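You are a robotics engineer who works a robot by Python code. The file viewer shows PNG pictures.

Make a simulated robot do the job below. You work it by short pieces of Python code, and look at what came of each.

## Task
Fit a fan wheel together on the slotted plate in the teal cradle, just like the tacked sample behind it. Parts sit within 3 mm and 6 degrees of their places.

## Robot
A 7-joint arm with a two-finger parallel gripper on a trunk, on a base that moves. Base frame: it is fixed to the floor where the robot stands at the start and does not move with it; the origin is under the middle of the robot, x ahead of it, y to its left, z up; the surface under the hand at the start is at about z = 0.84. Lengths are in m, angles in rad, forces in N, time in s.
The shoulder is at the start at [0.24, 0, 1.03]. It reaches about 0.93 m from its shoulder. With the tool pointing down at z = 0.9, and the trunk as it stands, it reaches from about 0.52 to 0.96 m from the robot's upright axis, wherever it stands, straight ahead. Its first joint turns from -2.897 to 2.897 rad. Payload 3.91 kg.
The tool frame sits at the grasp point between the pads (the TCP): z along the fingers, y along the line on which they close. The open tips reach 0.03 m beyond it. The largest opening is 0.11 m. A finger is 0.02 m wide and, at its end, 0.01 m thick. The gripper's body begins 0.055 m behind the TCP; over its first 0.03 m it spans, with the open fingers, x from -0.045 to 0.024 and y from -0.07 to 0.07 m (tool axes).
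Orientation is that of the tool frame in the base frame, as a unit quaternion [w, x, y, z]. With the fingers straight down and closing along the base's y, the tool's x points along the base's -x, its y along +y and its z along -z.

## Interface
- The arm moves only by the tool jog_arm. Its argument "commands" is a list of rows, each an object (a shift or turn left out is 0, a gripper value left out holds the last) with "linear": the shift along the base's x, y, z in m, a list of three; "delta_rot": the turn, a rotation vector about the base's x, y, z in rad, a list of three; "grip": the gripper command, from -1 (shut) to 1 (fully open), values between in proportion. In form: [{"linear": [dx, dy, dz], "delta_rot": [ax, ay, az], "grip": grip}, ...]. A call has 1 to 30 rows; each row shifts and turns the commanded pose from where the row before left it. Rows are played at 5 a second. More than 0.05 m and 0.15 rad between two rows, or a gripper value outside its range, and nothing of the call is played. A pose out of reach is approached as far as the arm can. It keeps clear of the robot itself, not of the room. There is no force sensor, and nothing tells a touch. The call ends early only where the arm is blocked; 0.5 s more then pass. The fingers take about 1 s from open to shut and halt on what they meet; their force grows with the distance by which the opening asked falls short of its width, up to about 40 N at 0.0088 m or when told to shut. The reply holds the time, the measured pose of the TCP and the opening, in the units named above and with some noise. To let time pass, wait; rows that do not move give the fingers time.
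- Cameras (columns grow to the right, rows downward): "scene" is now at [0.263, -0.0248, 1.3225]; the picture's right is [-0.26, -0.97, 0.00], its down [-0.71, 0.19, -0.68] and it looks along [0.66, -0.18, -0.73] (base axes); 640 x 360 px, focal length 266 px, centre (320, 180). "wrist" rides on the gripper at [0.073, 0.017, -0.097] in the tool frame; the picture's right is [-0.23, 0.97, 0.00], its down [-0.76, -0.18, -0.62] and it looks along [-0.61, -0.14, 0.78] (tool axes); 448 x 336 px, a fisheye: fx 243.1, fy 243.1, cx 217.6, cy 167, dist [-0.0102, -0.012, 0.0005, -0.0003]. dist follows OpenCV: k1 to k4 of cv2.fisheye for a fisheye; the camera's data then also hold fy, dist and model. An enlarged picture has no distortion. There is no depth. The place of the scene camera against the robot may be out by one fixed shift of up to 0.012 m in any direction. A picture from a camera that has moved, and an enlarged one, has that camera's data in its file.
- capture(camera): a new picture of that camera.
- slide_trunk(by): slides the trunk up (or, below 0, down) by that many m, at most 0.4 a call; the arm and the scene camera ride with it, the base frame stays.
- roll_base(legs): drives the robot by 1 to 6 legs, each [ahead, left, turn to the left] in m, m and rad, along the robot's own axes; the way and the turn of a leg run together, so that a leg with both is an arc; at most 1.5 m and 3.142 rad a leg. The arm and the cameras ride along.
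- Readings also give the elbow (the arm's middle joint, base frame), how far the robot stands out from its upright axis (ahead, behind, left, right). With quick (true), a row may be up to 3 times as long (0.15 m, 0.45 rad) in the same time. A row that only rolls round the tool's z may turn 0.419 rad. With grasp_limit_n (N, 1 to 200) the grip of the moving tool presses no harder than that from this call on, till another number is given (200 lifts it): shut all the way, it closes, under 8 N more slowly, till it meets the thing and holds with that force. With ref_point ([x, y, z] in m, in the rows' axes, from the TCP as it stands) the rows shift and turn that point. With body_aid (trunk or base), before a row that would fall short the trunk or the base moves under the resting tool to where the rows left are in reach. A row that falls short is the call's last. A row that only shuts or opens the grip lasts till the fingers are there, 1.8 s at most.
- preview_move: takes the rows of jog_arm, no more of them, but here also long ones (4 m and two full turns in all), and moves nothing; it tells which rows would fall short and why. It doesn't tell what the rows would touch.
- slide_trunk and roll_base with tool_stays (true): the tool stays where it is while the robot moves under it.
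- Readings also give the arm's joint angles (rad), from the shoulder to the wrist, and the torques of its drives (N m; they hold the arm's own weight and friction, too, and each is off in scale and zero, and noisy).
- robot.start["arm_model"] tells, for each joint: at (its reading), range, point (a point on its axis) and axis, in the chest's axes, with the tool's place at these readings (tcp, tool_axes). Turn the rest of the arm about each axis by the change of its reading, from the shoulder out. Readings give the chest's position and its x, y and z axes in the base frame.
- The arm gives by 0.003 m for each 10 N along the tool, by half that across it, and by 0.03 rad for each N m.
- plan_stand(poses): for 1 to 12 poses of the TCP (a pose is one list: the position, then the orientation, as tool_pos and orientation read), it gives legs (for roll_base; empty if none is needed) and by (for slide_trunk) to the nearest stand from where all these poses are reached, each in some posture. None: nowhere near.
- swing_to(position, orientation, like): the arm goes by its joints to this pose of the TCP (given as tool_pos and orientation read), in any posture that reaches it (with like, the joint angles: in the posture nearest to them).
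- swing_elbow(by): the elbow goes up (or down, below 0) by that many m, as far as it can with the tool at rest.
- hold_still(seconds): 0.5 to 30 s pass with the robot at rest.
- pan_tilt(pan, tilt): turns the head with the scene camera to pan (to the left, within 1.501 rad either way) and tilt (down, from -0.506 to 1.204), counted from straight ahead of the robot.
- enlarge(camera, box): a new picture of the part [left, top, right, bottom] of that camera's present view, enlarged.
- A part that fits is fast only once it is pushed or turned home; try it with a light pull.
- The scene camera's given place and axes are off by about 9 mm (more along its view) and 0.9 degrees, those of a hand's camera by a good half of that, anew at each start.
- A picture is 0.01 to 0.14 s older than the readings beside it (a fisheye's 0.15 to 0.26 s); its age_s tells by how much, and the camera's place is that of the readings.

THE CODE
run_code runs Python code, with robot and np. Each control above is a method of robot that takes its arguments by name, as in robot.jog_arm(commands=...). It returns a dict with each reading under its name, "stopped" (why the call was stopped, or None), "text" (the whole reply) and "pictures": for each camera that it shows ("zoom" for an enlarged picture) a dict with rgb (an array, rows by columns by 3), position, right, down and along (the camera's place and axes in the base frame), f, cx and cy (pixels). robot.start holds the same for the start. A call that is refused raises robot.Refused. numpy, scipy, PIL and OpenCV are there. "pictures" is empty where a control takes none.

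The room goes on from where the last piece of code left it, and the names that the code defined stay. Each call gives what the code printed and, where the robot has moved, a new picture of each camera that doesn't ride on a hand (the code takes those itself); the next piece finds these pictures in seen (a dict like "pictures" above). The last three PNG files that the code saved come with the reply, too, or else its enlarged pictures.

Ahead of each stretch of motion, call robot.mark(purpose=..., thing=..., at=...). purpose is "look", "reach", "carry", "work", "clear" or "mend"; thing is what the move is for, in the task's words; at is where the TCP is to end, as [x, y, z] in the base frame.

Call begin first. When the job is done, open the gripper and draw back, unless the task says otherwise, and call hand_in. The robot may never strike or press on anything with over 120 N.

Request:
begin()

```text
The code runs in /workdir/runs/start0.
time_s: 0.0
tool_pos: [0.429, -0.371, 1.1173]
orientation: [0.0, 0.0, 1.0, 0.0]
width: 0.1101
joint angles: [0.105, 1.958, 1.084, 1.777, 1.059, 1.923, 1.07]
joint torques: [-0.06, 13.42, -7.54, -3.6, -0.16, -0.11, -0.01]
elbow: [0.5596, -0.0661, 1.1819]
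trunk travel left (down, up): [-0.545, 0.138]
robot x, y, heading: [-0.0024, 0.0004, 0.002]
stands out: [0.635, 0.34, 0.34, 0.441]
chest position: [0.1398, -0.0001, 1.0296]
chest axes: [[1.0, 0.0, 0.0], [0.0, 1.0, 0.0], [0.0, 0.0, 1.0]]
head pan, tilt: [-0.262, 0.826]
at 0 s; pictures: scene
```

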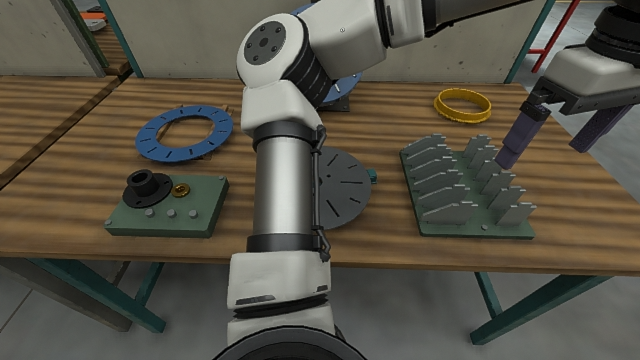

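```python
import json
from PIL import Image
print({k:v for k,v in robot.start.items() if k not in('pictures','text')})
print(robot.start['text'])
for k,p in robot.start['pictures'].items(): print(k,{a:b for a,b in p.items() if a!='rgb'})
def sv(p,name,s=1):
    im=Image.fromarray(np.asarray(p['rgb']).astype(np.uint8))
    if s!=1: im=im.resize((im.width*s,im.height*s),Image.LANCZOS)
    im.save(name)
r=robot.capture(camera='wrist'); 
print(r['text'])
w0=r['pictures']['wrist']; print({a:b for a,b in w0.items() if a!='rgb'})
sv(w0,'w0.png',2)
r=robot.enlarge(camera='scene',box=[90,90,250,250]); z=r['pictures']['zoom']; sv(z,'z1.png'); print(z['rgb'].shape,{a:b for a,b in z.items() if a!='rgb'})
r=robot.enlarge(camera='scene',box=[390,120,550,250]); z=r['pictures']['zoom']; sv(z,'z2.png')
```

```text
{'stopped': None, 'time_s': 0.0, 'tool_pos': [0.429, -0.371, 1.1173], 'orientation': [0.0, 0.0, 1.0, 0.0], 'width': 0.1101, 'joint angles': [0.105, 1.958, 1.084, 1.777, 1.059, 1.923, 1.07], 'joint torques': [-0.06, 13.42, -7.54, -3.6, -0.16, -0.11, -0.01], 'elbow': [0.5596, -0.0661, 1.1819], 'trunk travel left (down, up)': [-0.545, 0.138], 'robot x, y, heading': [-0.0024, 0.0004, 0.002], 'stands out': [0.635, 0.34, 0.34, 0.441], 'chest position': [0.1398, -0.0001, 1.0296], 'chest axes': [[1.0, 0.0, 0.0], [0.0, 1.0, 0.0], [0.0, 0.0, 1.0]], 'head pan, tilt': [-0.262, 0.826], 'arm_model': {'at': [0.10507, 1.95896, 1.08367, 1.77675, 1.05941, 1.92405, 1.06919], 'range': [[-2.86234, 2.86234], [-1.15192, 2.16421], [-2.56563, 2.56563], [0.03491, 2.56563], [-2.86234, 2.86234], [-2.00713, 2.00713], [-3.00197, 3.00197]], 'point': [[0.1, 0.0, 0.1], [0.1, 0.0, 0.0], [0.1994, -0.0105, 0.0409], [0.4219, -0.0653, 0.1516], [0.3997, -0.1696, 0.2077], [0.2892, -0.3708, 0.2926], [0.2892, -0.3709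, 0.2226]], 'axis': [[0.0, 0.0, -1.0], [-0.1048, -0.9945, 0.0], [0.9205, -0.097, 0.3785], [0.2836, -0.5006, -0.8179], [-0.4515, -0.8222, 0.3467], [0.8766, -0.4813, 0.0001], [-0.0003, -0.0007, -1.0]], 'slides': [False, False, False, False, False, False, False], 'tcp': [0.2891, -0.371, 0.0876], 'tool_axes': [[-1.0, 0.0005, 0.0003], [0.0005, 1.0, -0.0007], [-0.0003, -0.0007, -1.0]]}}
time_s: 0.0
tool_pos: [0.429, -0.371, 1.1173]
orientation: [0.0, 0.0, 1.0, 0.0]
width: 0.1101
joint angles: [0.105, 1.958, 1.084, 1.777, 1.059, 1.923, 1.07]
joint torques: [-0.06, 13.42, -7.54, -3.6, -0.16, -0.11, -0.01]
elbow: [0.5596, -0.0661, 1.1819]
trunk travel left (down, up): [-0.545, 0.138]
robot x, y, heading: [-0.0024, 0.0004, 0.002]
stands out: [0.635, 0.34, 0.34, 0.441]
chest position: [0.1398, -0.0001, 1.0296]
chest axes: [[1.0, 0.0, 0.0], [0.0, 1.0, 0.0], [0.0, 0.0, 1.0]]
head pan, tilt: [-0.262, 0.826]
scene {'position': array([ 0.263 , -0.0248,  1.3225]), 'right': array([-0.2583, -0.9661,  0.    ]), 'down': array([-0.7096,  0.1897, -0.6786]), 'along': array([ 0.6556, -0.1753, -0.7345]), 'f': 266.5, 'cx': 320.0, 'cy': 180.0, 'age_s': 0.019}
wrist {'position': array([ 0.3569, -0.3526,  1.2153]), 'right': array([ 0.2279,  0.9737, -0.0018]), 'down': array([ 0.7619, -0.1772,  0.6229]), 'along': array([ 0.6062, -0.1433, -0.7822]), 'f': 243.1, 'cx': 217.6, 'cy': 167.0, 'fy': 243.1, 'dist': array([-0.0102, -0.012 ,  0.0005, -0.0003]), 'model': 'fisheye', 'age_s': 0.181}
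taken
{'position': array([ 0.3569, -0.3526,  1.2153]), 'right': array([ 0.2279,  0.9737, -0.0018]), 'down': array([ 0.7619, -0.1772,  0.6229]), 'along': array([ 0.6062, -0.1433, -0.7822]), 'f': 243.1, 'cx': 217.6, 'cy': 167.0, 'fy': 243.1, 'dist': array([-0.0102, -0.012 ,  0.0005, -0.0003]), 'model': 'fisheye', 'age_s': 0.181}
(360, 640, 3) {'position': array([ 0.263 , -0.0248,  1.3225]), 'right': array([-0.2583, -0.9661,  0.    ]), 'down': array([-0.7096,  0.1897, -0.6786]), 'along': array([ 0.6556, -0.1753, -0.7345]), 'f': 599.7, 'cx': 657.5, 'cy': 202.5, 'age_s': 0.019}
at 0 s; pictures: w0.png, z1.png, z2.png
```

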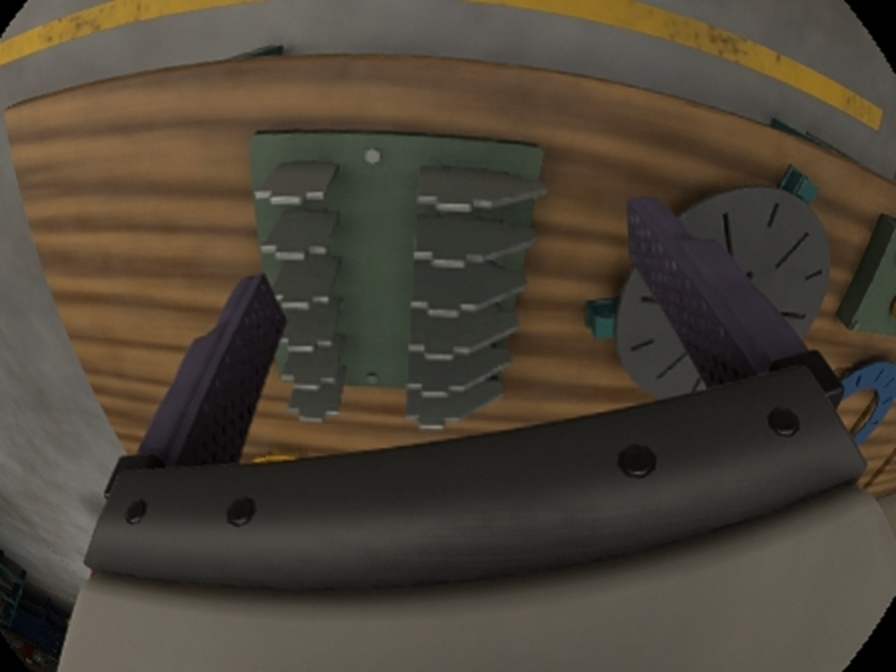

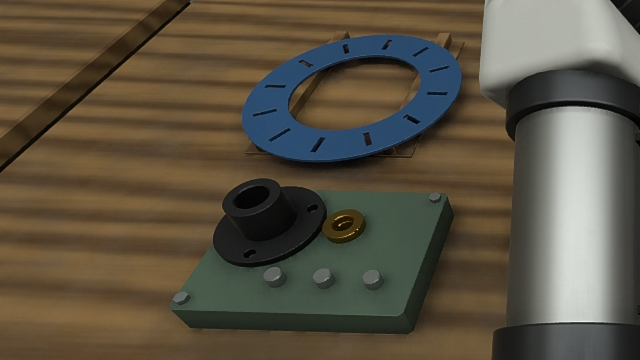

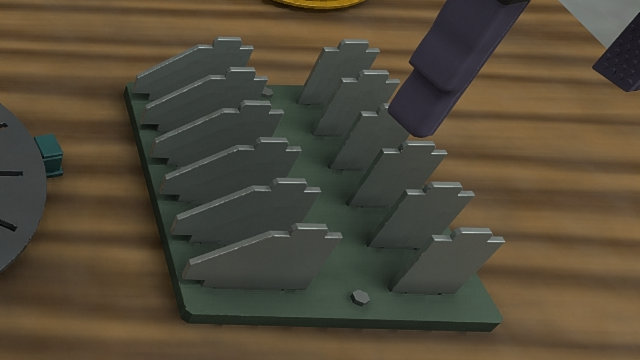

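```python
def zoom(box,name,cam='scene'):
    r=robot.enlarge(camera=cam,box=box); z=r['pictures']['zoom']; sv(z,name); return z
z=zoom([290,60,400,122],'z1.png')
z=zoom([290,140,450,230],'z2.png')
z=zoom([410,70,520,132],'z3.png')
```

```text
at 0 s; pictures: z1.png, z2.png, z3.png
```

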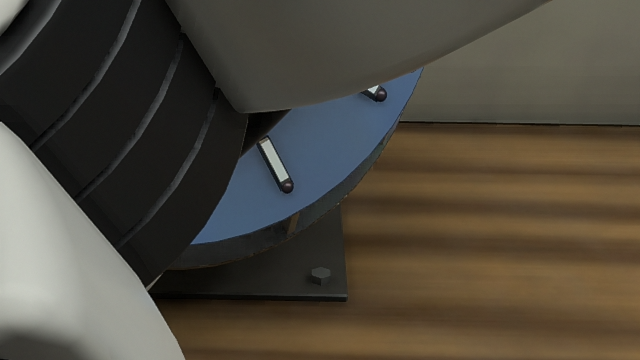

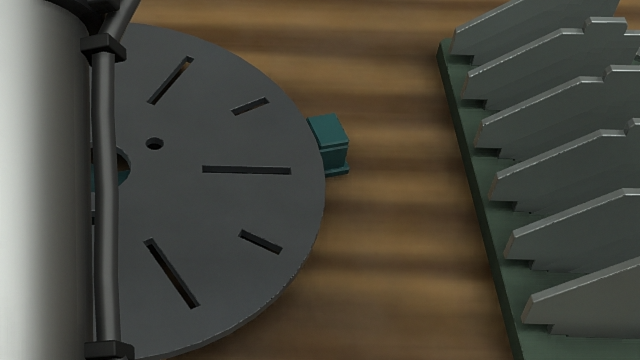

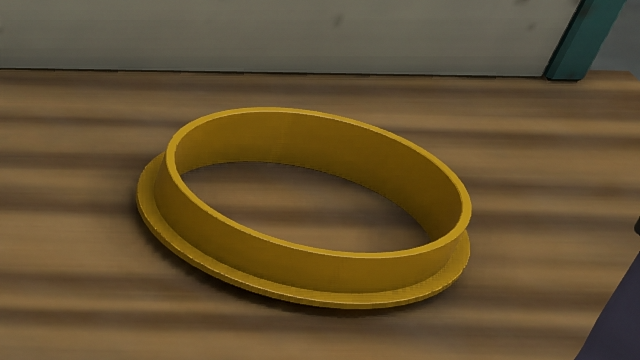

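```python
lib = r'''
import numpy as np, cv2, pickle, os
from PIL import Image, ImageDraw
from scipy.spatial.transform import Rotation as Rot
from scipy.optimize import least_squares
np.set_printoptions(precision=4,suppress=True,linewidth=160)
def q2R(q): return Rot.from_quat([q[1],q[2],q[3],q[0]]).as_matrix()
def R2q(R):
    x=Rot.from_matrix(R).as_quat(); return [float(x[3]),float(x[0]),float(x[1]),float(x[2])]
def rv(v): return Rot.from_rotvec(v).as_matrix()
def Rz(a): return rv([0,0,a])
RD=np.diag([-1.,1,-1])
def Rdown(yaw): return Rz(yaw)@RD
def camR(p):
    M=np.array([p['right'],p['down'],p['along']],float).T
    u,s,vt=np.linalg.svd(M); return u@vt
def ray_c(p,uv):
    uv=np.atleast_2d(np.array(uv,float))
    x=(uv[:,0]-p['cx'])/p['f']; y=(uv[:,1]-p['cy'])/p.get('fy',p['f'])
    if p.get('model')=='fisheye':
        rd=np.hypot(x,y); th=rd.copy(); k=p['dist']
        for i in range(12): th=rd/(1+k[0]*th**2+k[1]*th**4+k[2]*th**6+k[3]*th**8)
        s=np.sin(th)/np.maximum(rd,1e-9)
        return np.c_[x*s,y*s,np.cos(th)]
    d=np.c_[x,y,np.ones_like(x)]
    return d/np.linalg.norm(d,axis=1)[:,None]
def ray(p,uv): return ray_c(p,uv)@camR(p).T
def onz(p,uv,z):
    d=ray(p,uv); o=np.array(p['position']); t=(z-o[2])/d[:,2]
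    return o+d*t[:,None]
def proj_c(p,c):
    if p.get('model')=='fisheye':
        r=np.hypot(c[:,0],c[:,1]); th=np.arctan2(r,c[:,2]); k=p['dist']
        rd=th*(1+k[0]*th**2+k[1]*th**4+k[2]*th**6+k[3]*th**8); s=rd/np.maximum(r,1e-12)
        return np.c_[p['cx']+p['f']*c[:,0]*s,p['cy']+p['fy']*c[:,1]*s]
    return np.c_[p['cx']+p['f']*c[:,0]/c[:,2],p['cy']+p['f']*c[:,1]/c[:,2]]
def proj(p,X):
    return proj_c(p,(np.atleast_2d(np.array(X,float))-np.array(p['position']))@camR(p))
def sv(p,name,s=1):
    a=p['rgb'] if isinstance(p,dict) else p
    im=Image.fromarray(np.asarray(a).astype(np.uint8))
    if s!=1: im=im.resize((int(im.width*s),int(im.height*s)),Image.LANCZOS)
    im.save(name)
def meta(p): return {a:b for a,b in p.items() if a!='rgb'}
'''
open('lib.py','w').write(lib); exec(lib)
AM=robot.start['arm_model']
def fk(q,chest=None,CR=np.eye(3)):
    T=np.eye(4); pts=[]
    for i in range(7):
        a=np.array(AM['axis'][i]); a=a/np.linalg.norm(a); p=np.array(AM['point'][i])
        pts.append(T[:3,:3]@p+T[:3,3])
        R=rv(a*(q[i]-AM['at'][i])); M=np.eye(4); M[:3,:3]=R; M[:3,3]=p-R@p
        T=T@M
    pos=T[:3,:3]@np.array(AM['tcp'])+T[:3,3]; R=T[:3,:3]@np.array(AM['tool_axes']).T
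    if chest is None: chest=np.array([0.1398,0,1.0296])
    return CR@pos+chest,CR@R,np.array(pts)@CR.T+chest
print(fk(robot.start['joint angles']))
s0=robot.start['pictures']['scene']
for n,uv,z in [('plate',(318,187),.86),('hub',(148,190),.86),('washer',(181,190),.86),('pin1',(149,212),.865),('pin2',(171,213),.865),('pin3',(193,213),.865),('shroud',(185,132),.87),('collar',(463,107),.85),('rackFL',(420,234),.85),('rackFR',(535,237),.85),('rackBL',(400,150),.85),('sample',(320,60),.93),('tableF',(0,257),.84),('tableF',(640,275),.84),('tableB',(520,85),.84),('tableB',(150,78),.84)]:
    X=onz(s0,uv,z)[0]; print(n,X,np.hypot(*X[:2]))
zoom([150,200,200,228],'z1.png');zoom([120,160,200,215],'z2.png')
r=robot.enlarge(camera='wrist',box=[290,70,430,210]); z=r['pictures']['zoom']; sv(z,'z3.png'); print(z['rgb'].shape,meta(z))
```

```text
(array([ 0.4288, -0.3711,  1.1168]), array([[-1.    ,  0.0015, -0.0019],
       [ 0.0015,  1.    , -0.001 ],
       [ 0.0019, -0.001 , -1.    ]]), array([[ 0.2398,  0.    ,  1.1296],
       [ 0.2398,  0.    ,  1.0296],
       [ 0.3392, -0.0105,  1.0704],
       [ 0.5619, -0.0653,  1.1809],
       [ 0.5397, -0.1696,  1.2369],
       [ 0.4293, -0.3709,  1.3218],
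       [ 0.4291, -0.371 ,  1.2518]]))
plate [ 0.6558 -0.125   0.86  ] 0.6675722436216163
hub [0.7472 0.2523 0.86  ] 0.7886618759926252
washer [0.7278 0.1795 0.86  ] 0.7495624351710227
pin1 [0.6757 0.2372 0.865 ] 0.7161478617263117
pin2 [0.661  0.1922 0.865 ] 0.6884106835959488
pin3 [0.6491 0.1477 0.865 ] 0.6656912220612663
shroud [0.9386 0.1821 0.87  ] 0.9561430189102976
collar [ 0.8757 -0.667   0.85  ] 1.1007561345557721
rackFL [ 0.4878 -0.2954  0.85  ] 0.5702645339033284
rackFR [ 0.4217 -0.5158  0.85  ] 0.6662469887704996
rackBL [ 0.7354 -0.3742  0.85  ] 0.8250982074889334
sample [ 1.1553 -0.2634  0.93  ] 1.1848983921433742
tableF [0.6574 0.5142 0.84  ] 0.8346157490679519
tableF [ 0.3087 -0.6512  0.84  ] 0.7207028024745822
tableB [ 0.9631 -0.9729  0.84  ] 1.3689406133374689
tableB [1.3727 0.3495 0.84  ] 1.416489074007824
(448, 448, 3) {'position': array([ 0.3569, -0.3526,  1.2153]), 'right': array([ 0.2279,  0.9737, -0.0018]), 'down': array([ 0.7619, -0.1772,  0.6229]), 'along': array([ 0.6062, -0.1433, -0.7822]), 'f': 426.5, 'cx': -131.8, 'cy': 302.1, 'age_s': 0.181}
at 0 s; pictures: z1.png, z2.png, z3.png
```

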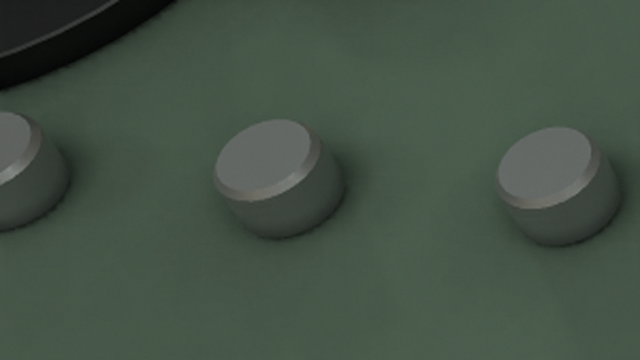

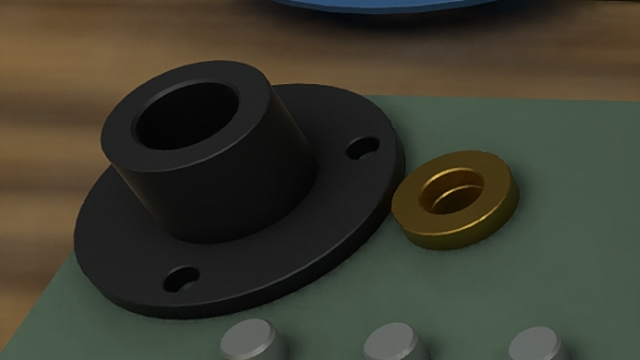

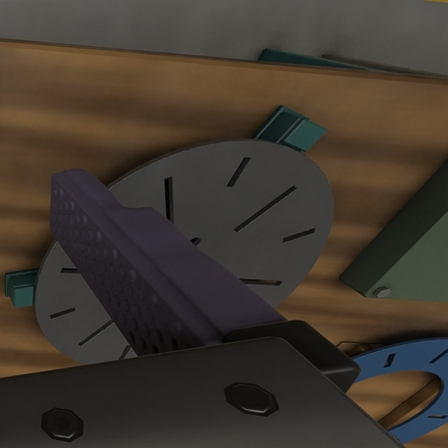

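```python
lib2=r'''
import time
STORE={}
def keep(name,obj):
    STORE[name]=obj
    os.makedirs('st',exist_ok=True); pickle.dump(obj,open('st/'+name+'.pkl','wb'))
def mosaic(cam,box=None,S=4,tile=None):
    """high-res picture in the camera's own model, S times enlarged, of box"""
    r=robot.capture(camera=cam); p=r['pictures'][cam]
    H,W=p['rgb'].shape[:2]
    if box is None: box=[0,0,W,H]
    box=[int(max(0,box[0])),int(max(0,box[1])),int(min(W,box[2])),int(min(H,box[3]))]
    o=dict(meta(p)); o['f']=p['f']*S; o['cx']=(p['cx']-box[0])*S; o['cy']=(p['cy']-box[1])*S
    if 'fy' in p: o['fy']=p['fy']*S
    w=(box[2]-box[0])*S; h=(box[3]-box[1])*S
    img=cv2.resize(np.ascontiguousarray(p['rgb'][box[1]:box[3],box[0]:box[2]]).astype(np.uint8),(w,h),interpolation=cv2.INTER_CUBIC)
    if cam=='scene': tw,th=640//S,360//S
    else: tw=th=int(448/S*0.8)
    nx=int(np.ceil((box[2]-box[0])/tw)); ny=int(np.ceil((box[3]-box[1])/th))
    xs=np.linspace(box[0],box[2],nx+1).round().astype(int); ys=np.linspace(box[1],box[3],ny+1).round().astype(int)
    poses=[]
    for i in range(nx):
        for j in range(ny):
            b=[int(xs[i]),int(ys[j]),int(xs[i+1]),int(ys[j+1])]
            bb=b if cam=='scene' else [max(0,b[0]-4),max(0,b[1]-4),min(W,b[2]+4),min(H,b[3]+4)]
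            try: z=robot.enlarge(camera=cam,box=bb)['pictures']['zoom']
            except robot.Refused as e: continue
            poses.append(np.r_[z['position'],z['right'],z['down'],z['along']])
            x0,x1,y0,y1=(b[0]-box[0])*S,(b[2]-box[0])*S,(b[1]-box[1])*S,(b[3]-box[1])*S
            U,V=np.meshgrid(np.arange(x0,x1)+.5,np.arange(y0,y1)+.5)
            d=ray_c(o,np.c_[U.ravel(),V.ravel()])
            uv=proj_c(z,d)-.5; uv[d[:,2]<0.05]=-10
            mx=uv[:,0].reshape(U.shape).astype(np.float32); my=uv[:,1].reshape(U.shape).astype(np.float32)
            zz=np.asarray(z['rgb']).astype(np.uint8)
            t=cv2.remap(zz,mx,my,cv2.INTER_CUBIC,borderMode=cv2.BORDER_REPLICATE)
            m=(mx>-1)&(my>-1)&(mx<zz.shape[1])&(my<zz.shape[0])
            img[y0:y1,x0:x1][m]=t[m]
    if poses:
        P=np.mean(poses,0); o['position'],o['right'],o['down'],o['along']=P[:3],P[3:6],P[6:9],P[9:]
        o['pose_sd']=np.std(poses,0)
    o['rgb']=img; o['cam']=cam
    return o
def crop(p,box,name=None,s=1,gain=1.0,gamma=1.0):
    a=p['rgb'] if isinstance(p,dict) else p
    box=[int(v) for v in box]
    im=Image.fromarray(a).crop(box)
    if s!=1: im=im.resize((int(im.width*s),int(im.height*s)),Image.BICUBIC)
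    b=np.asarray(im).astype(float)
    if gain!=1 or gamma!=1: b=255*np.clip(b*gain/255,0,1)**gamma
    b=b.astype(np.uint8)
    if name: Image.fromarray(b).save(name)
    return b
'''
open('lib2.py','w').write(lib2); exec(lib2)
t=time.time(); m=mosaic('scene',[60,0,600,270],S=5); print(time.time()-t,meta(m)); keep('s0',m)
t=time.time(); m=mosaic('wrist',[80,20,448,260],S=5); print(time.time()-t,meta(m)); keep('w0',m)
sv(STORE['s0'],'a.png',0.6); sv(STORE['w0'],'b.png',0.8)
```

```text
15.146108388900757 {'position': array([ 0.263 , -0.0248,  1.3225]), 'right': array([-0.2583, -0.9661,  0.    ]), 'down': array([-0.7096,  0.1897, -0.6786]), 'along': array([ 0.6556, -0.1753, -0.7345]), 'f': 1332.5, 'cx': 1300.0, 'cy': 900.0, 'age_s': 0.019, 'pose_sd': array([0., 0., 0., 0., 0., 0., 0., 0., 0., 0., 0., 0.]), 'cam': 'scene'}
27.399158477783203 {'position': array([ 0.3569, -0.3526,  1.2153]), 'right': array([ 0.2279,  0.9737, -0.0018]), 'down': array([ 0.7619, -0.1772,  0.6229]), 'along': array([ 0.6062, -0.1433, -0.7822]), 'f': 1215.5, 'cx': 688.0, 'cy': 735.0, 'fy': 1215.5, 'dist': array([-0.0102, -0.012 ,  0.0005, -0.0003]), 'model': 'fisheye', 'age_s': 0.181, 'pose_sd': array([0., 0., 0., 0., 0., 0., 0., 0., 0., 0., 0., 0.]), 'cam': 'wrist'}
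at 0 s; pictures: a.png, b.png
```

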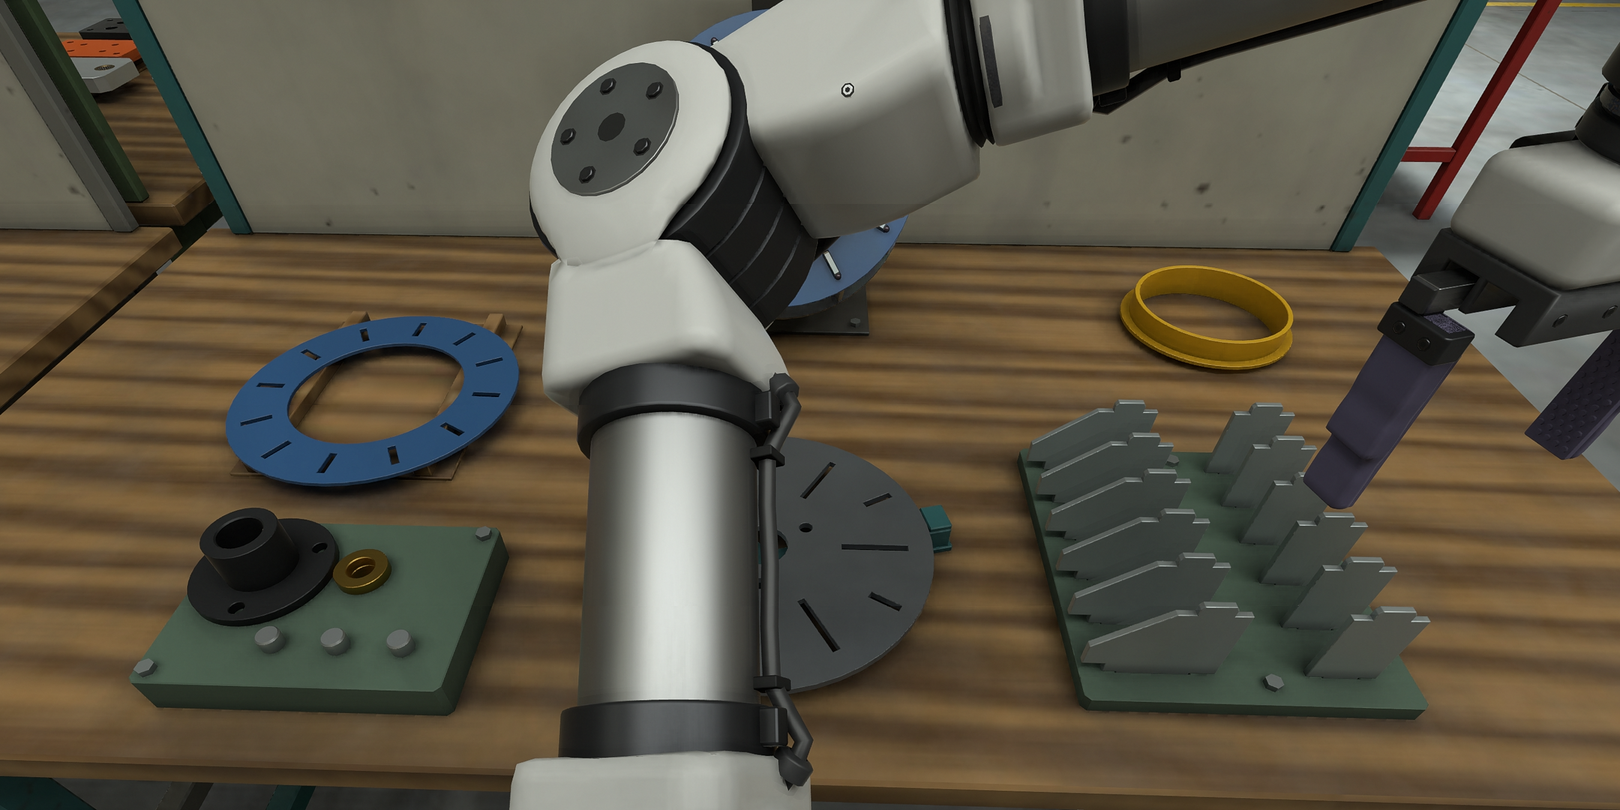

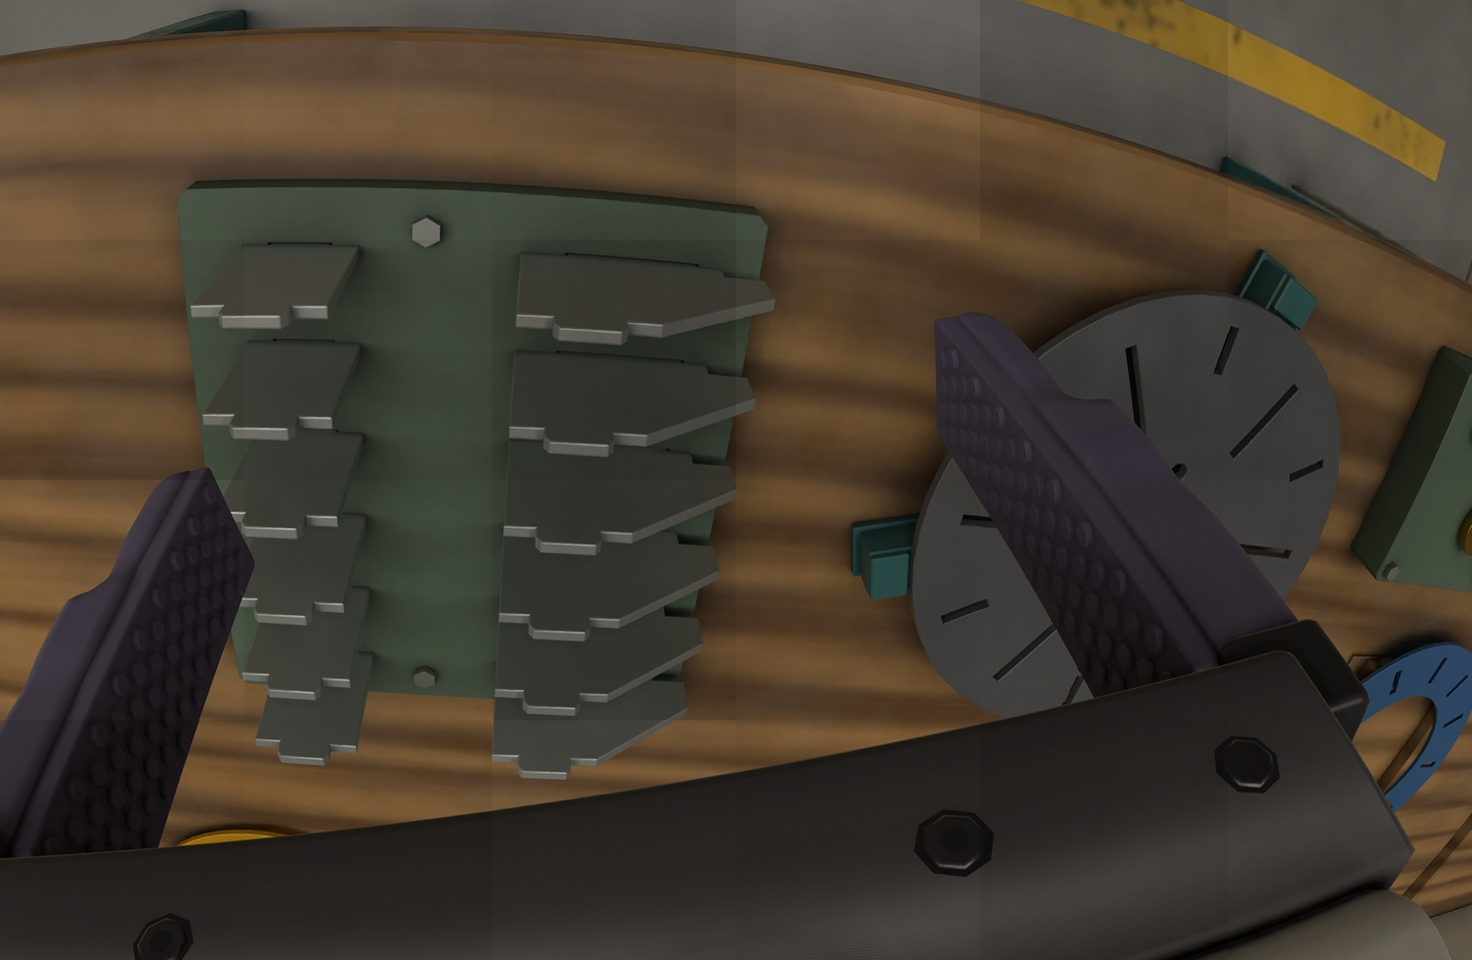

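```python
lib3=r'''
class St: pass
S=St()
LOG=[]
def upd(r):
    S.r=r; S.pos=np.array(r['tool_pos']); S.R=q2R(r['orientation']); S.w=r['width']; S.q=np.array(r['joint angles']); S.tau=np.array(r['joint torques'])
    LOG.append({k:v for k,v in r.items() if k not in('pictures','text')})
def yaw_of(R): 
    M=R@RD.T; return float(np.arctan2(M[1,0]-M[0,1],M[0,0]+M[1,1]))
def show(r=None):
    r=r or S.r
    M=q2R(r['orientation']); 
    print('t',r['time_s'],'stop',r.get('stopped'),'pos',np.array(r['tool_pos']),'err_mm',((np.array(r['tool_pos'])-S.cp)*1e3).round(1),'yaw',round(np.degrees(yaw_of(M)),2),'rot_err_deg',np.degrees(Rot.from_matrix(M@S.cR.T).as_rotvec()).round(2),'w',r['width'])
    print('   q',np.array(r['joint angles']),'tau',np.array(r['joint torques']),'elbow',r['elbow'],'chest',r['chest position'],'base',r['robot x, y, heading'])
def gval(w): return float(np.clip(w/0.11*2-1,-1,1))
def build(wps,p0=None,R0=None):
    """wps: list of dict(p,R,w,v,rv,n): straight pieces; v is m per row"""
    p=S.cp.copy() if p0 is None else np.array(p0,float); R=S.cR.copy() if R0 is None else R0
    rows=[]
    for wp in wps:
        p1=np.array(wp.get('p',p),float); R1=wp.get('R',R)
        d=p1-p; a=Rot.from_matrix(R1@R.T).as_rotvec()
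        if 'turn' in wp: a=np.array([0,0,wp['turn']],float); R1=rv(a)@R
        n=wp.get('n') or max(1,int(np.ceil(max(np.linalg.norm(d)/wp.get('v',0.045),np.linalg.norm(a)/wp.get('rv',0.145))-1e-9)))
        for i in range(n):
            row={'linear':[float(x) for x in d/n],'delta_rot':[float(x) for x in a/n]}
            if 'w' in wp: row['grip']=gval(wp['w'])
            rows.append(row)
        p,R=p1,R1
    return rows,p,R
def play(rows,**kw):
    for i in range(0,len(rows),30):
        part=rows[i:i+30]
        r=robot.jog_arm(commands=part,**kw)
        for row in part:
            S.cp=S.cp+np.array(row.get('linear',[0,0,0])); S.cR=rv(row.get('delta_rot',[0,0,0]))@S.cR
        upd(r)
        if r.get('stopped'):
            print('STOPPED',r['text']); break
    show(r); return r
def go(wps,**kw):
    rows,p,R=build(wps); return play(rows,**kw)
def prev(wps):
    rows,p,R=build(wps)
    if len(rows)>30:
        rows,p,R=build([dict(w,n=max(1,30//len(wps))) for w in wps])
    r=robot.preview_move(commands=rows); print(len(rows),r['text']); return r
def mark(purpose,thing,at): robot.mark(purpose=purpose,thing=thing,at=[float(x) for x in at])
def rd():
    return {k:S.r[k] for k in ('tool_pos','orientation','width','joint angles','chest position','chest axes','robot x, y, heading','head pan, tilt','time_s') if k in S.r}
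def shot(name,cam,box=None,Sc=4):
    m=mosaic(cam,box,S=Sc); m['rd']=rd(); m['cp']=S.cp.copy(); m['cR']=S.cR.copy(); keep(name,m); return m
'''
open('lib3.py','w').write(lib3); exec(lib3)
S.cp=np.array(robot.start['tool_pos']); S.cR=q2R(robot.start['orientation']); upd(robot.start)
for n in ('s0','w0'): STORE[n]['rd']=rd(); keep(n,STORE[n])
r=prev([dict(p=[0.59,-0.11,1.05],R=Rdown(0.0))]); print(r.keys())
r=prev([dict(p=[0.59,-0.11,1.05],R=Rdown(0.0)),dict(p=[0.70,0.23,1.02],R=Rdown(0.0))])
```

```text
7 every row is in reach
dict_keys(['stopped', 'text', 'every row is in reach', 'pictures'])
15 every row is in reach
at 0 s; pictures: scene
```

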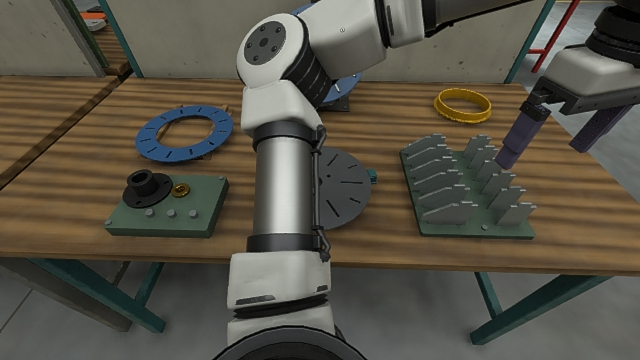

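```python
mark('reach','hub',[0.70,0.23,1.02])
r=go([dict(p=[0.59,-0.11,1.05],R=Rdown(0.0))])
m=shot('w1','wrist',[0,0,448,260],4); sv(m,'a.png',0.9); print(meta(m))
```

```text
t 1.9 stop None pos [ 0.5879 -0.1091  1.0501] err_mm [-2.1  0.9  0.1] yaw -0.11 rot_err_deg [-0.23  0.23 -0.11] w 0.1101
   q [-0.813  1.871  1.1    2.063  1.066  1.812  1.758] tau [ 0.26 12.78 -7.16 -4.01 -0.07  0.01 -0.03] elbow [0.4968, 0.2254, 1.1517] chest [0.1397, -0.0003, 1.0291] base [-0.0024, 0.0004, 0.002]
{'position': array([ 0.5175, -0.0905,  1.1469]), 'right': array([ 0.2293,  0.9734, -0.0031]), 'down': array([ 0.7629, -0.1777,  0.6216]), 'along': array([ 0.6045, -0.1449, -0.7833]), 'f': 972.4, 'cx': 870.4, 'cy': 668.0, 'fy': 972.4, 'dist': array([-0.0102, -0.012 ,  0.0005, -0.0003]), 'model': 'fisheye', 'age_s': 0.178, 'pose_sd': array([0., 0., 0., 0., 0., 0., 0., 0., 0., 0., 0., 0.]), 'cam': 'wrist', 'rd': {'tool_pos': [0.5879, -0.1091, 1.0501], 'orientation': [-0.002, 0.001, 1.0, -0.002], 'width': 0.1101, 'joint angles': [-0.813, 1.871, 1.1, 2.063, 1.066, 1.812, 1.758], 'chest position': [0.1397, -0.0003, 1.0291], 'chest axes': [[1.0, -0.0001, 0.0001], [0.0001, 1.0, 0.0002], [-0.0001, -0.0002, 1.0]], 'robot x, y, heading': [-0.0024, 0.0004, 0.002], 'head pan, tilt': [-0.262, 0.826], 'time_s': 1.9}, 'cp': array([ 0.59, -0.11,  1.05]), 'cR': array([[-1.,  0.,  0.],
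       [ 0.,  1.,  0.],
       [ 0.,  0., -1.]])}
at 2 s; pictures: scene, a.png
```

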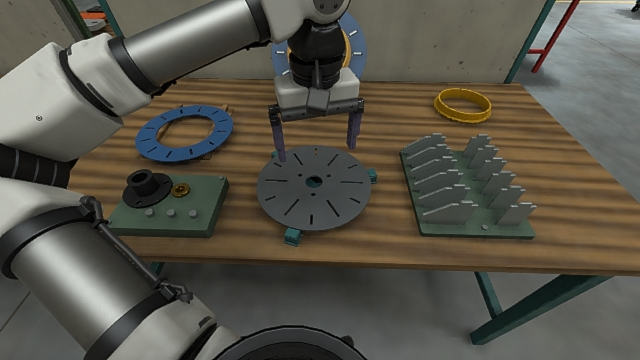

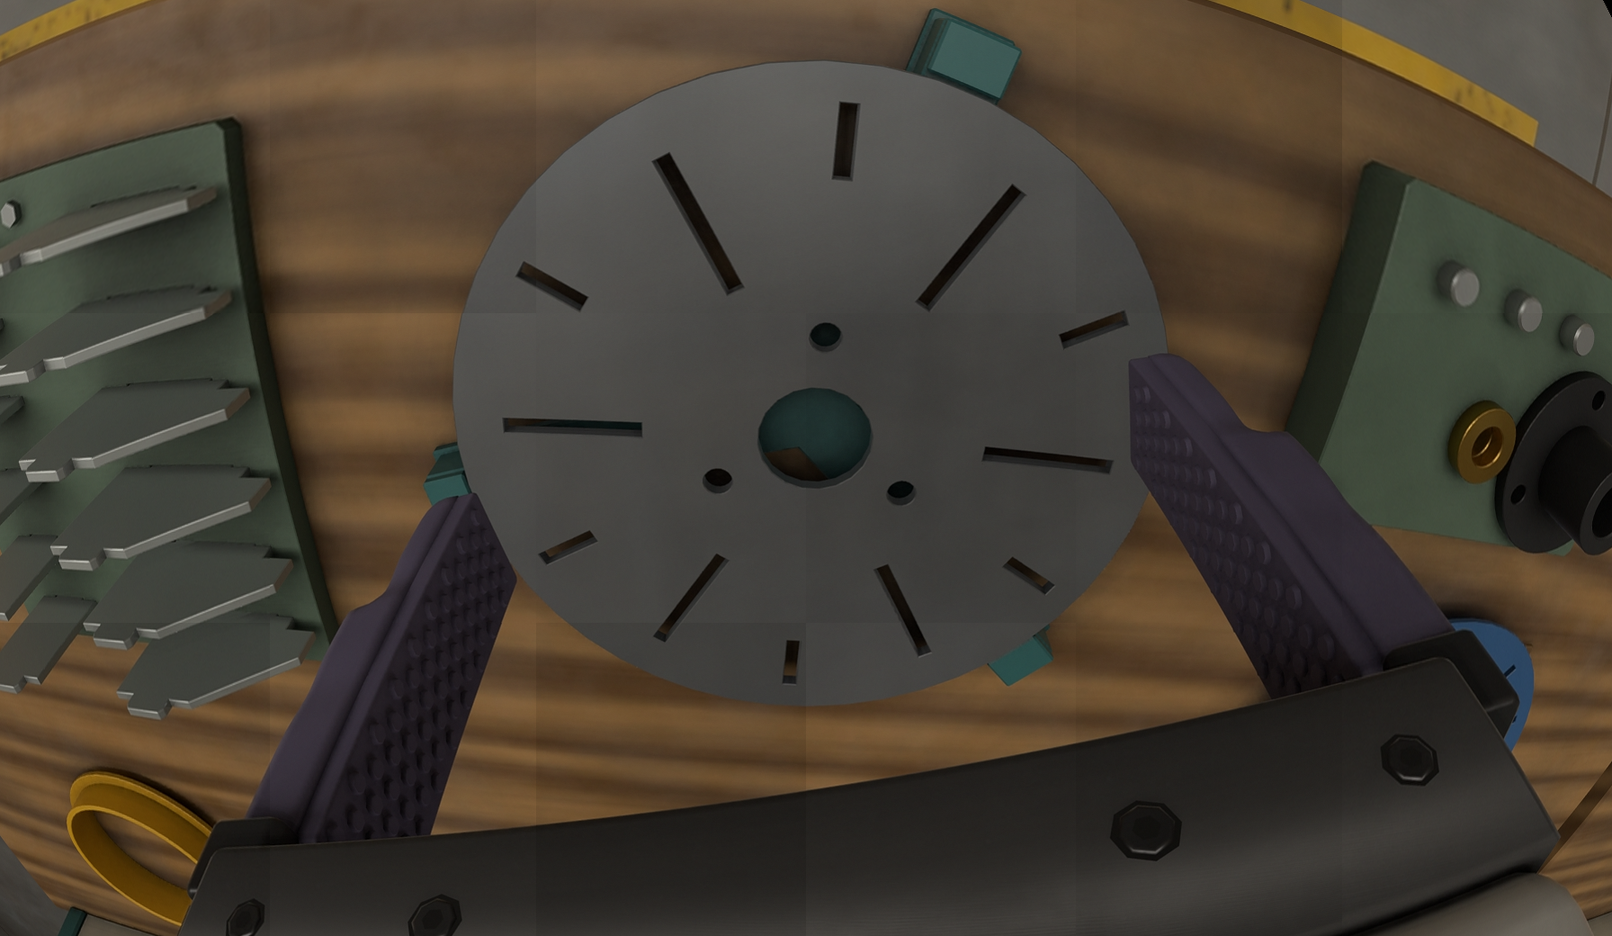

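```python
m=shot('s1','scene',[90,90,550,260],5)
r=robot.capture(camera='wrist'); print(r.keys(), meta(r['pictures']['wrist']))
r=go([dict(p=[0.68,0.21,1.02],R=Rdown(0.0))])
m=shot('s2','scene',[250,0,390,130],6); sv(m,'a.png',1.5)
m=shot('w2','wrist',[0,0,448,260],4); sv(m,'b.png',0.9); print(meta(m))
```

```text
dict_keys(['stopped', 'text', 'taken', 'pictures']) {'position': array([ 0.5175, -0.0905,  1.1469]), 'right': array([ 0.2293,  0.9734, -0.0031]), 'down': array([ 0.7629, -0.1777,  0.6216]), 'along': array([ 0.6045, -0.1449, -0.7833]), 'f': 243.1, 'cx': 217.6, 'cy': 167.0, 'fy': 243.1, 'dist': array([-0.0102, -0.012 ,  0.0005, -0.0003]), 'model': 'fisheye', 'age_s': 0.178}
t 4.0 stop None pos [0.6799 0.2086 1.0218] err_mm [-0.1 -1.4  1.8] yaw -0.11 rot_err_deg [-0.23  0.23 -0.11] w 0.1101
   q [-1.344  1.848  1.299  1.707  1.246  1.791  2.705] tau [-0.6  16.3  -8.75 -2.4  -0.08 -0.16 -0.02] elbow [0.3463, 0.3291, 1.1361] chest [0.1398, -0.0007, 1.0282] base [-0.0024, 0.0004, 0.002]
{'position': array([0.6072, 0.2275, 1.1175]), 'right': array([ 0.2303,  0.9731, -0.0031]), 'down': array([ 0.7622, -0.1784,  0.6223]), 'along': array([ 0.605 , -0.1457, -0.7827]), 'f': 972.4, 'cx': 870.4, 'cy': 668.0, 'fy': 972.4, 'dist': array([-0.0102, -0.012 ,  0.0005, -0.0003]), 'model': 'fisheye', 'age_s': 0.167, 'pose_sd': array([0., 0., 0., 0., 0., 0., 0., 0., 0., 0., 0., 0.]), 'cam': 'wrist', 'rd': {'tool_pos': [0.6799, 0.2086, 1.0218], 'orientation': [-0.002, 0.001, 1.0, -0.002], 'width': 0.1101, 'joint angles': [-1.344, 1.848, 1.299, 1.707, 1.246, 1.791, 2.705], 'chest position': [0.1398, -0.0007, 1.0282], 'chest axes': [[1.0, 0.0, 0.0], [0.0, 1.0, 0.0001], [0.0, -0.0001, 1.0]], 'robot x, y, heading': [-0.0024, 0.0004, 0.002], 'head pan, tilt': [-0.262, 0.826], 'time_s': 4.0},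 'cp': array([0.68, 0.21, 1.02]), 'cR': array([[-1.,  0.,  0.],
       [ 0.,  1.,  0.],
       [ 0.,  0., -1.]])}
at 4 s; pictures: scene, a.png, b.png
```

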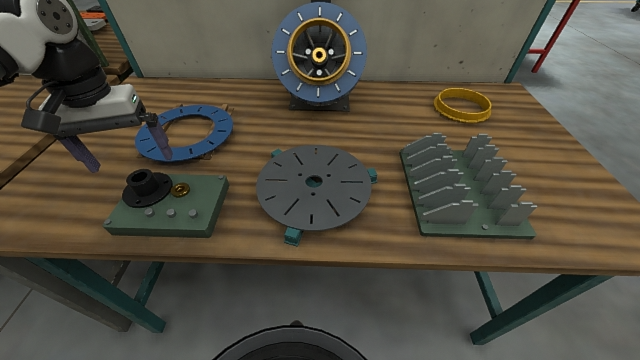

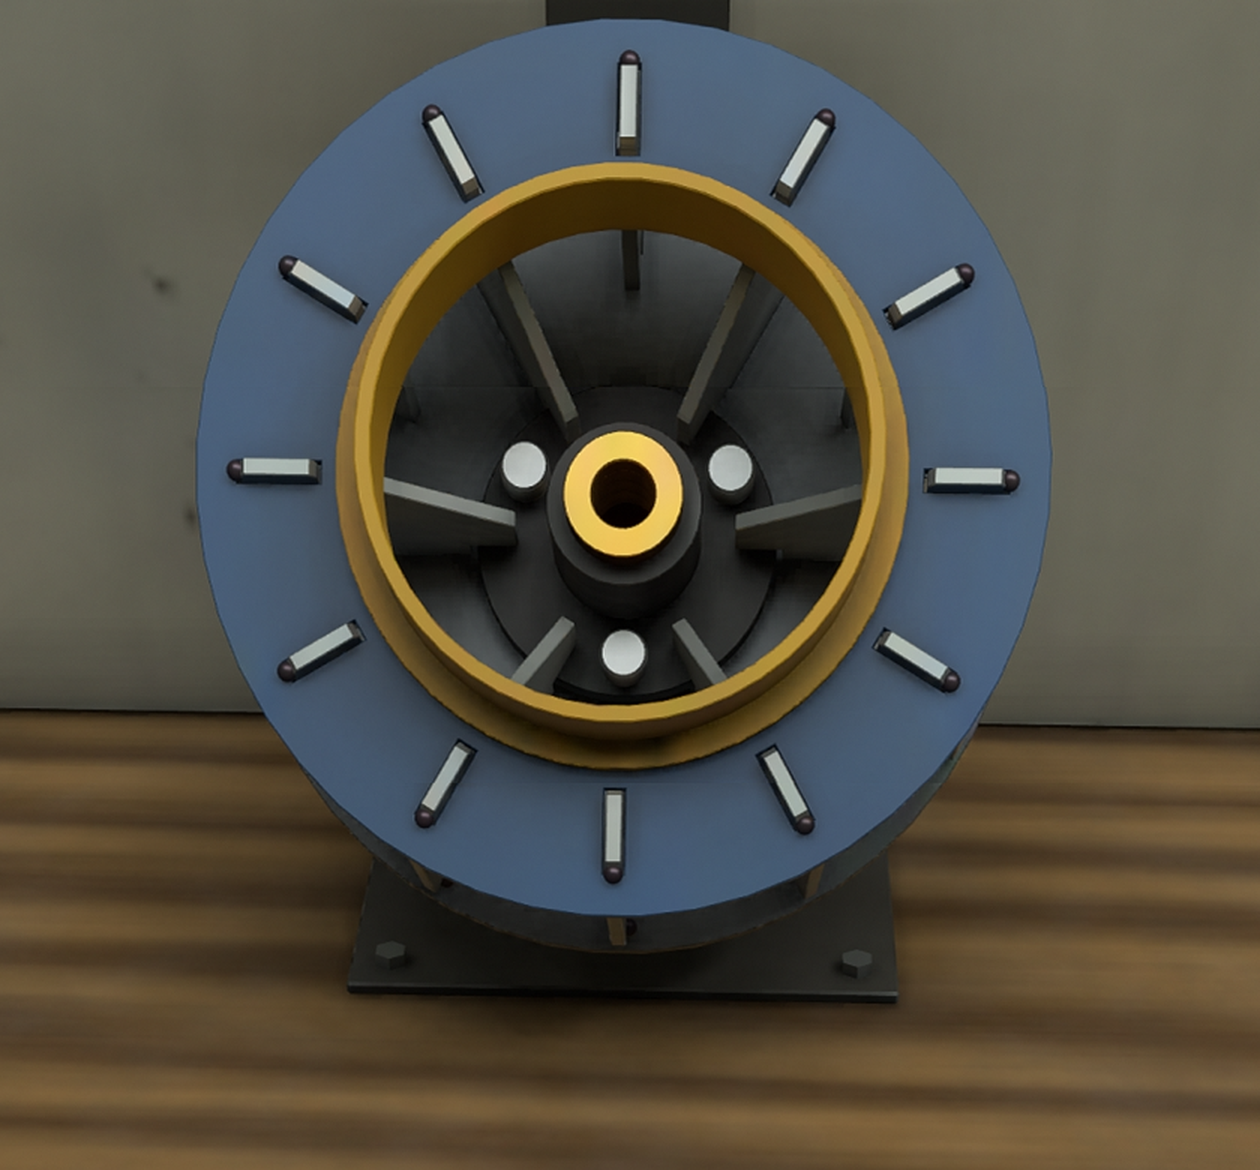

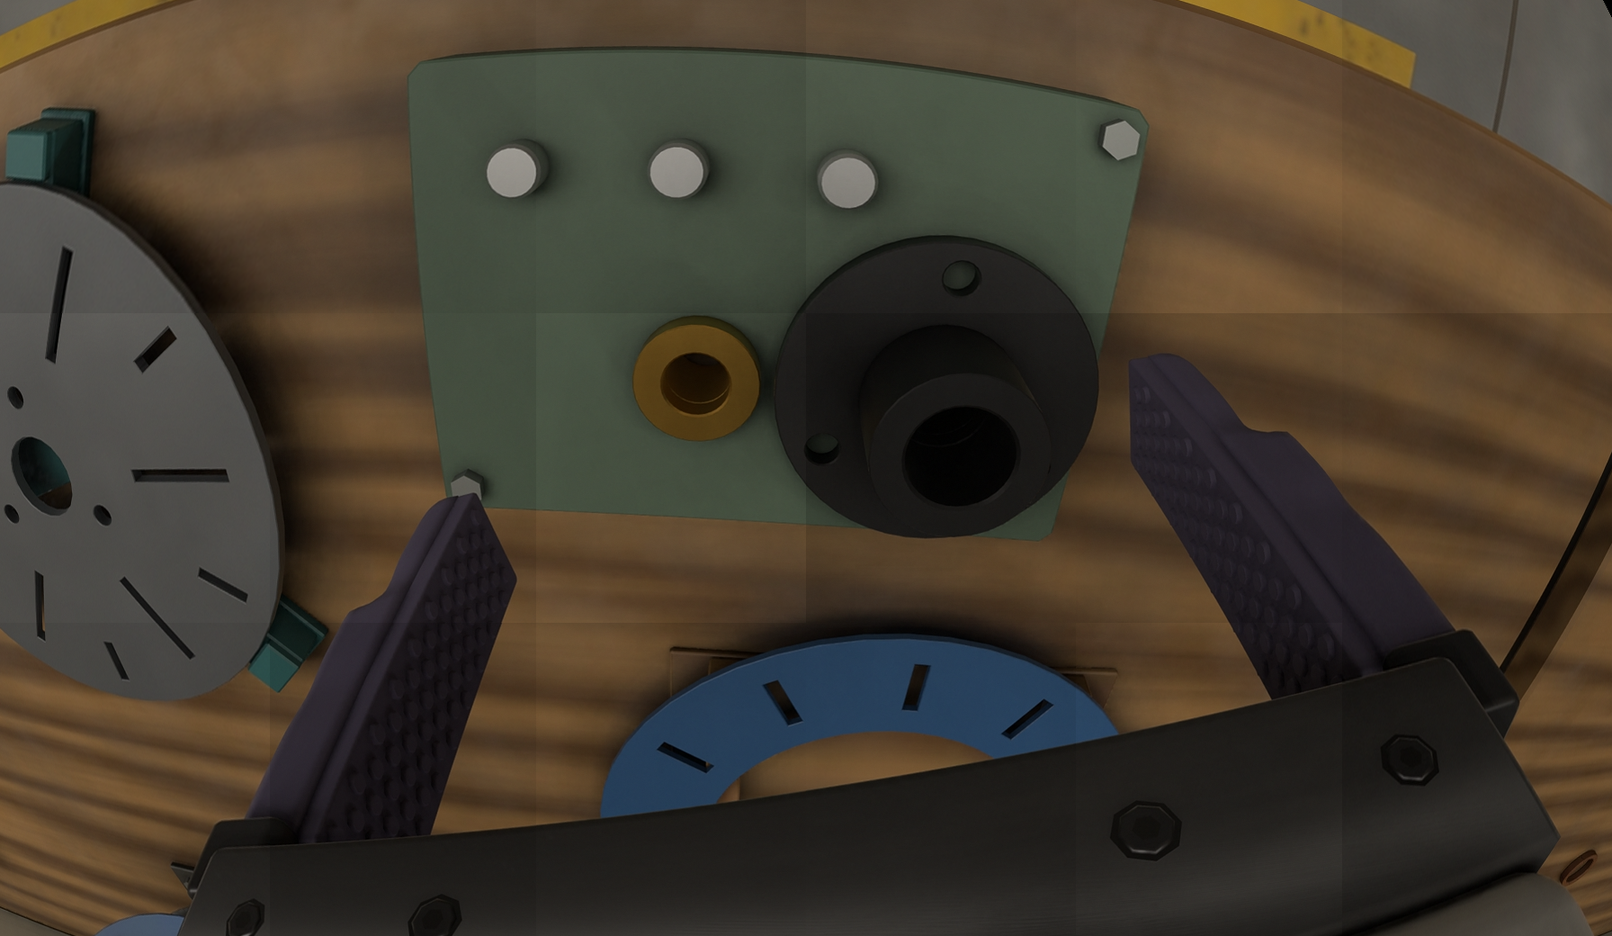

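```python
m=shot('s3','scene',[90,0,550,260],6); print(m['rgb'].shape)
crop(m,[(250-90)*6,135*6,(385-90)*6,250*6],'a.png',1.8,gain=1.3)
crop(m,[(392-90)*6,125*6,(542-90)*6,245*6],'b.png',1.7,gain=1.3)
crop(m,[(285-90)*6,15*6,(355-90)*6,115*6],'c.png',2.4,gain=1.6,gamma=0.7)
```

```text
(1560, 2760, 3)
at 4 s; pictures: a.png, b.png, c.png
```

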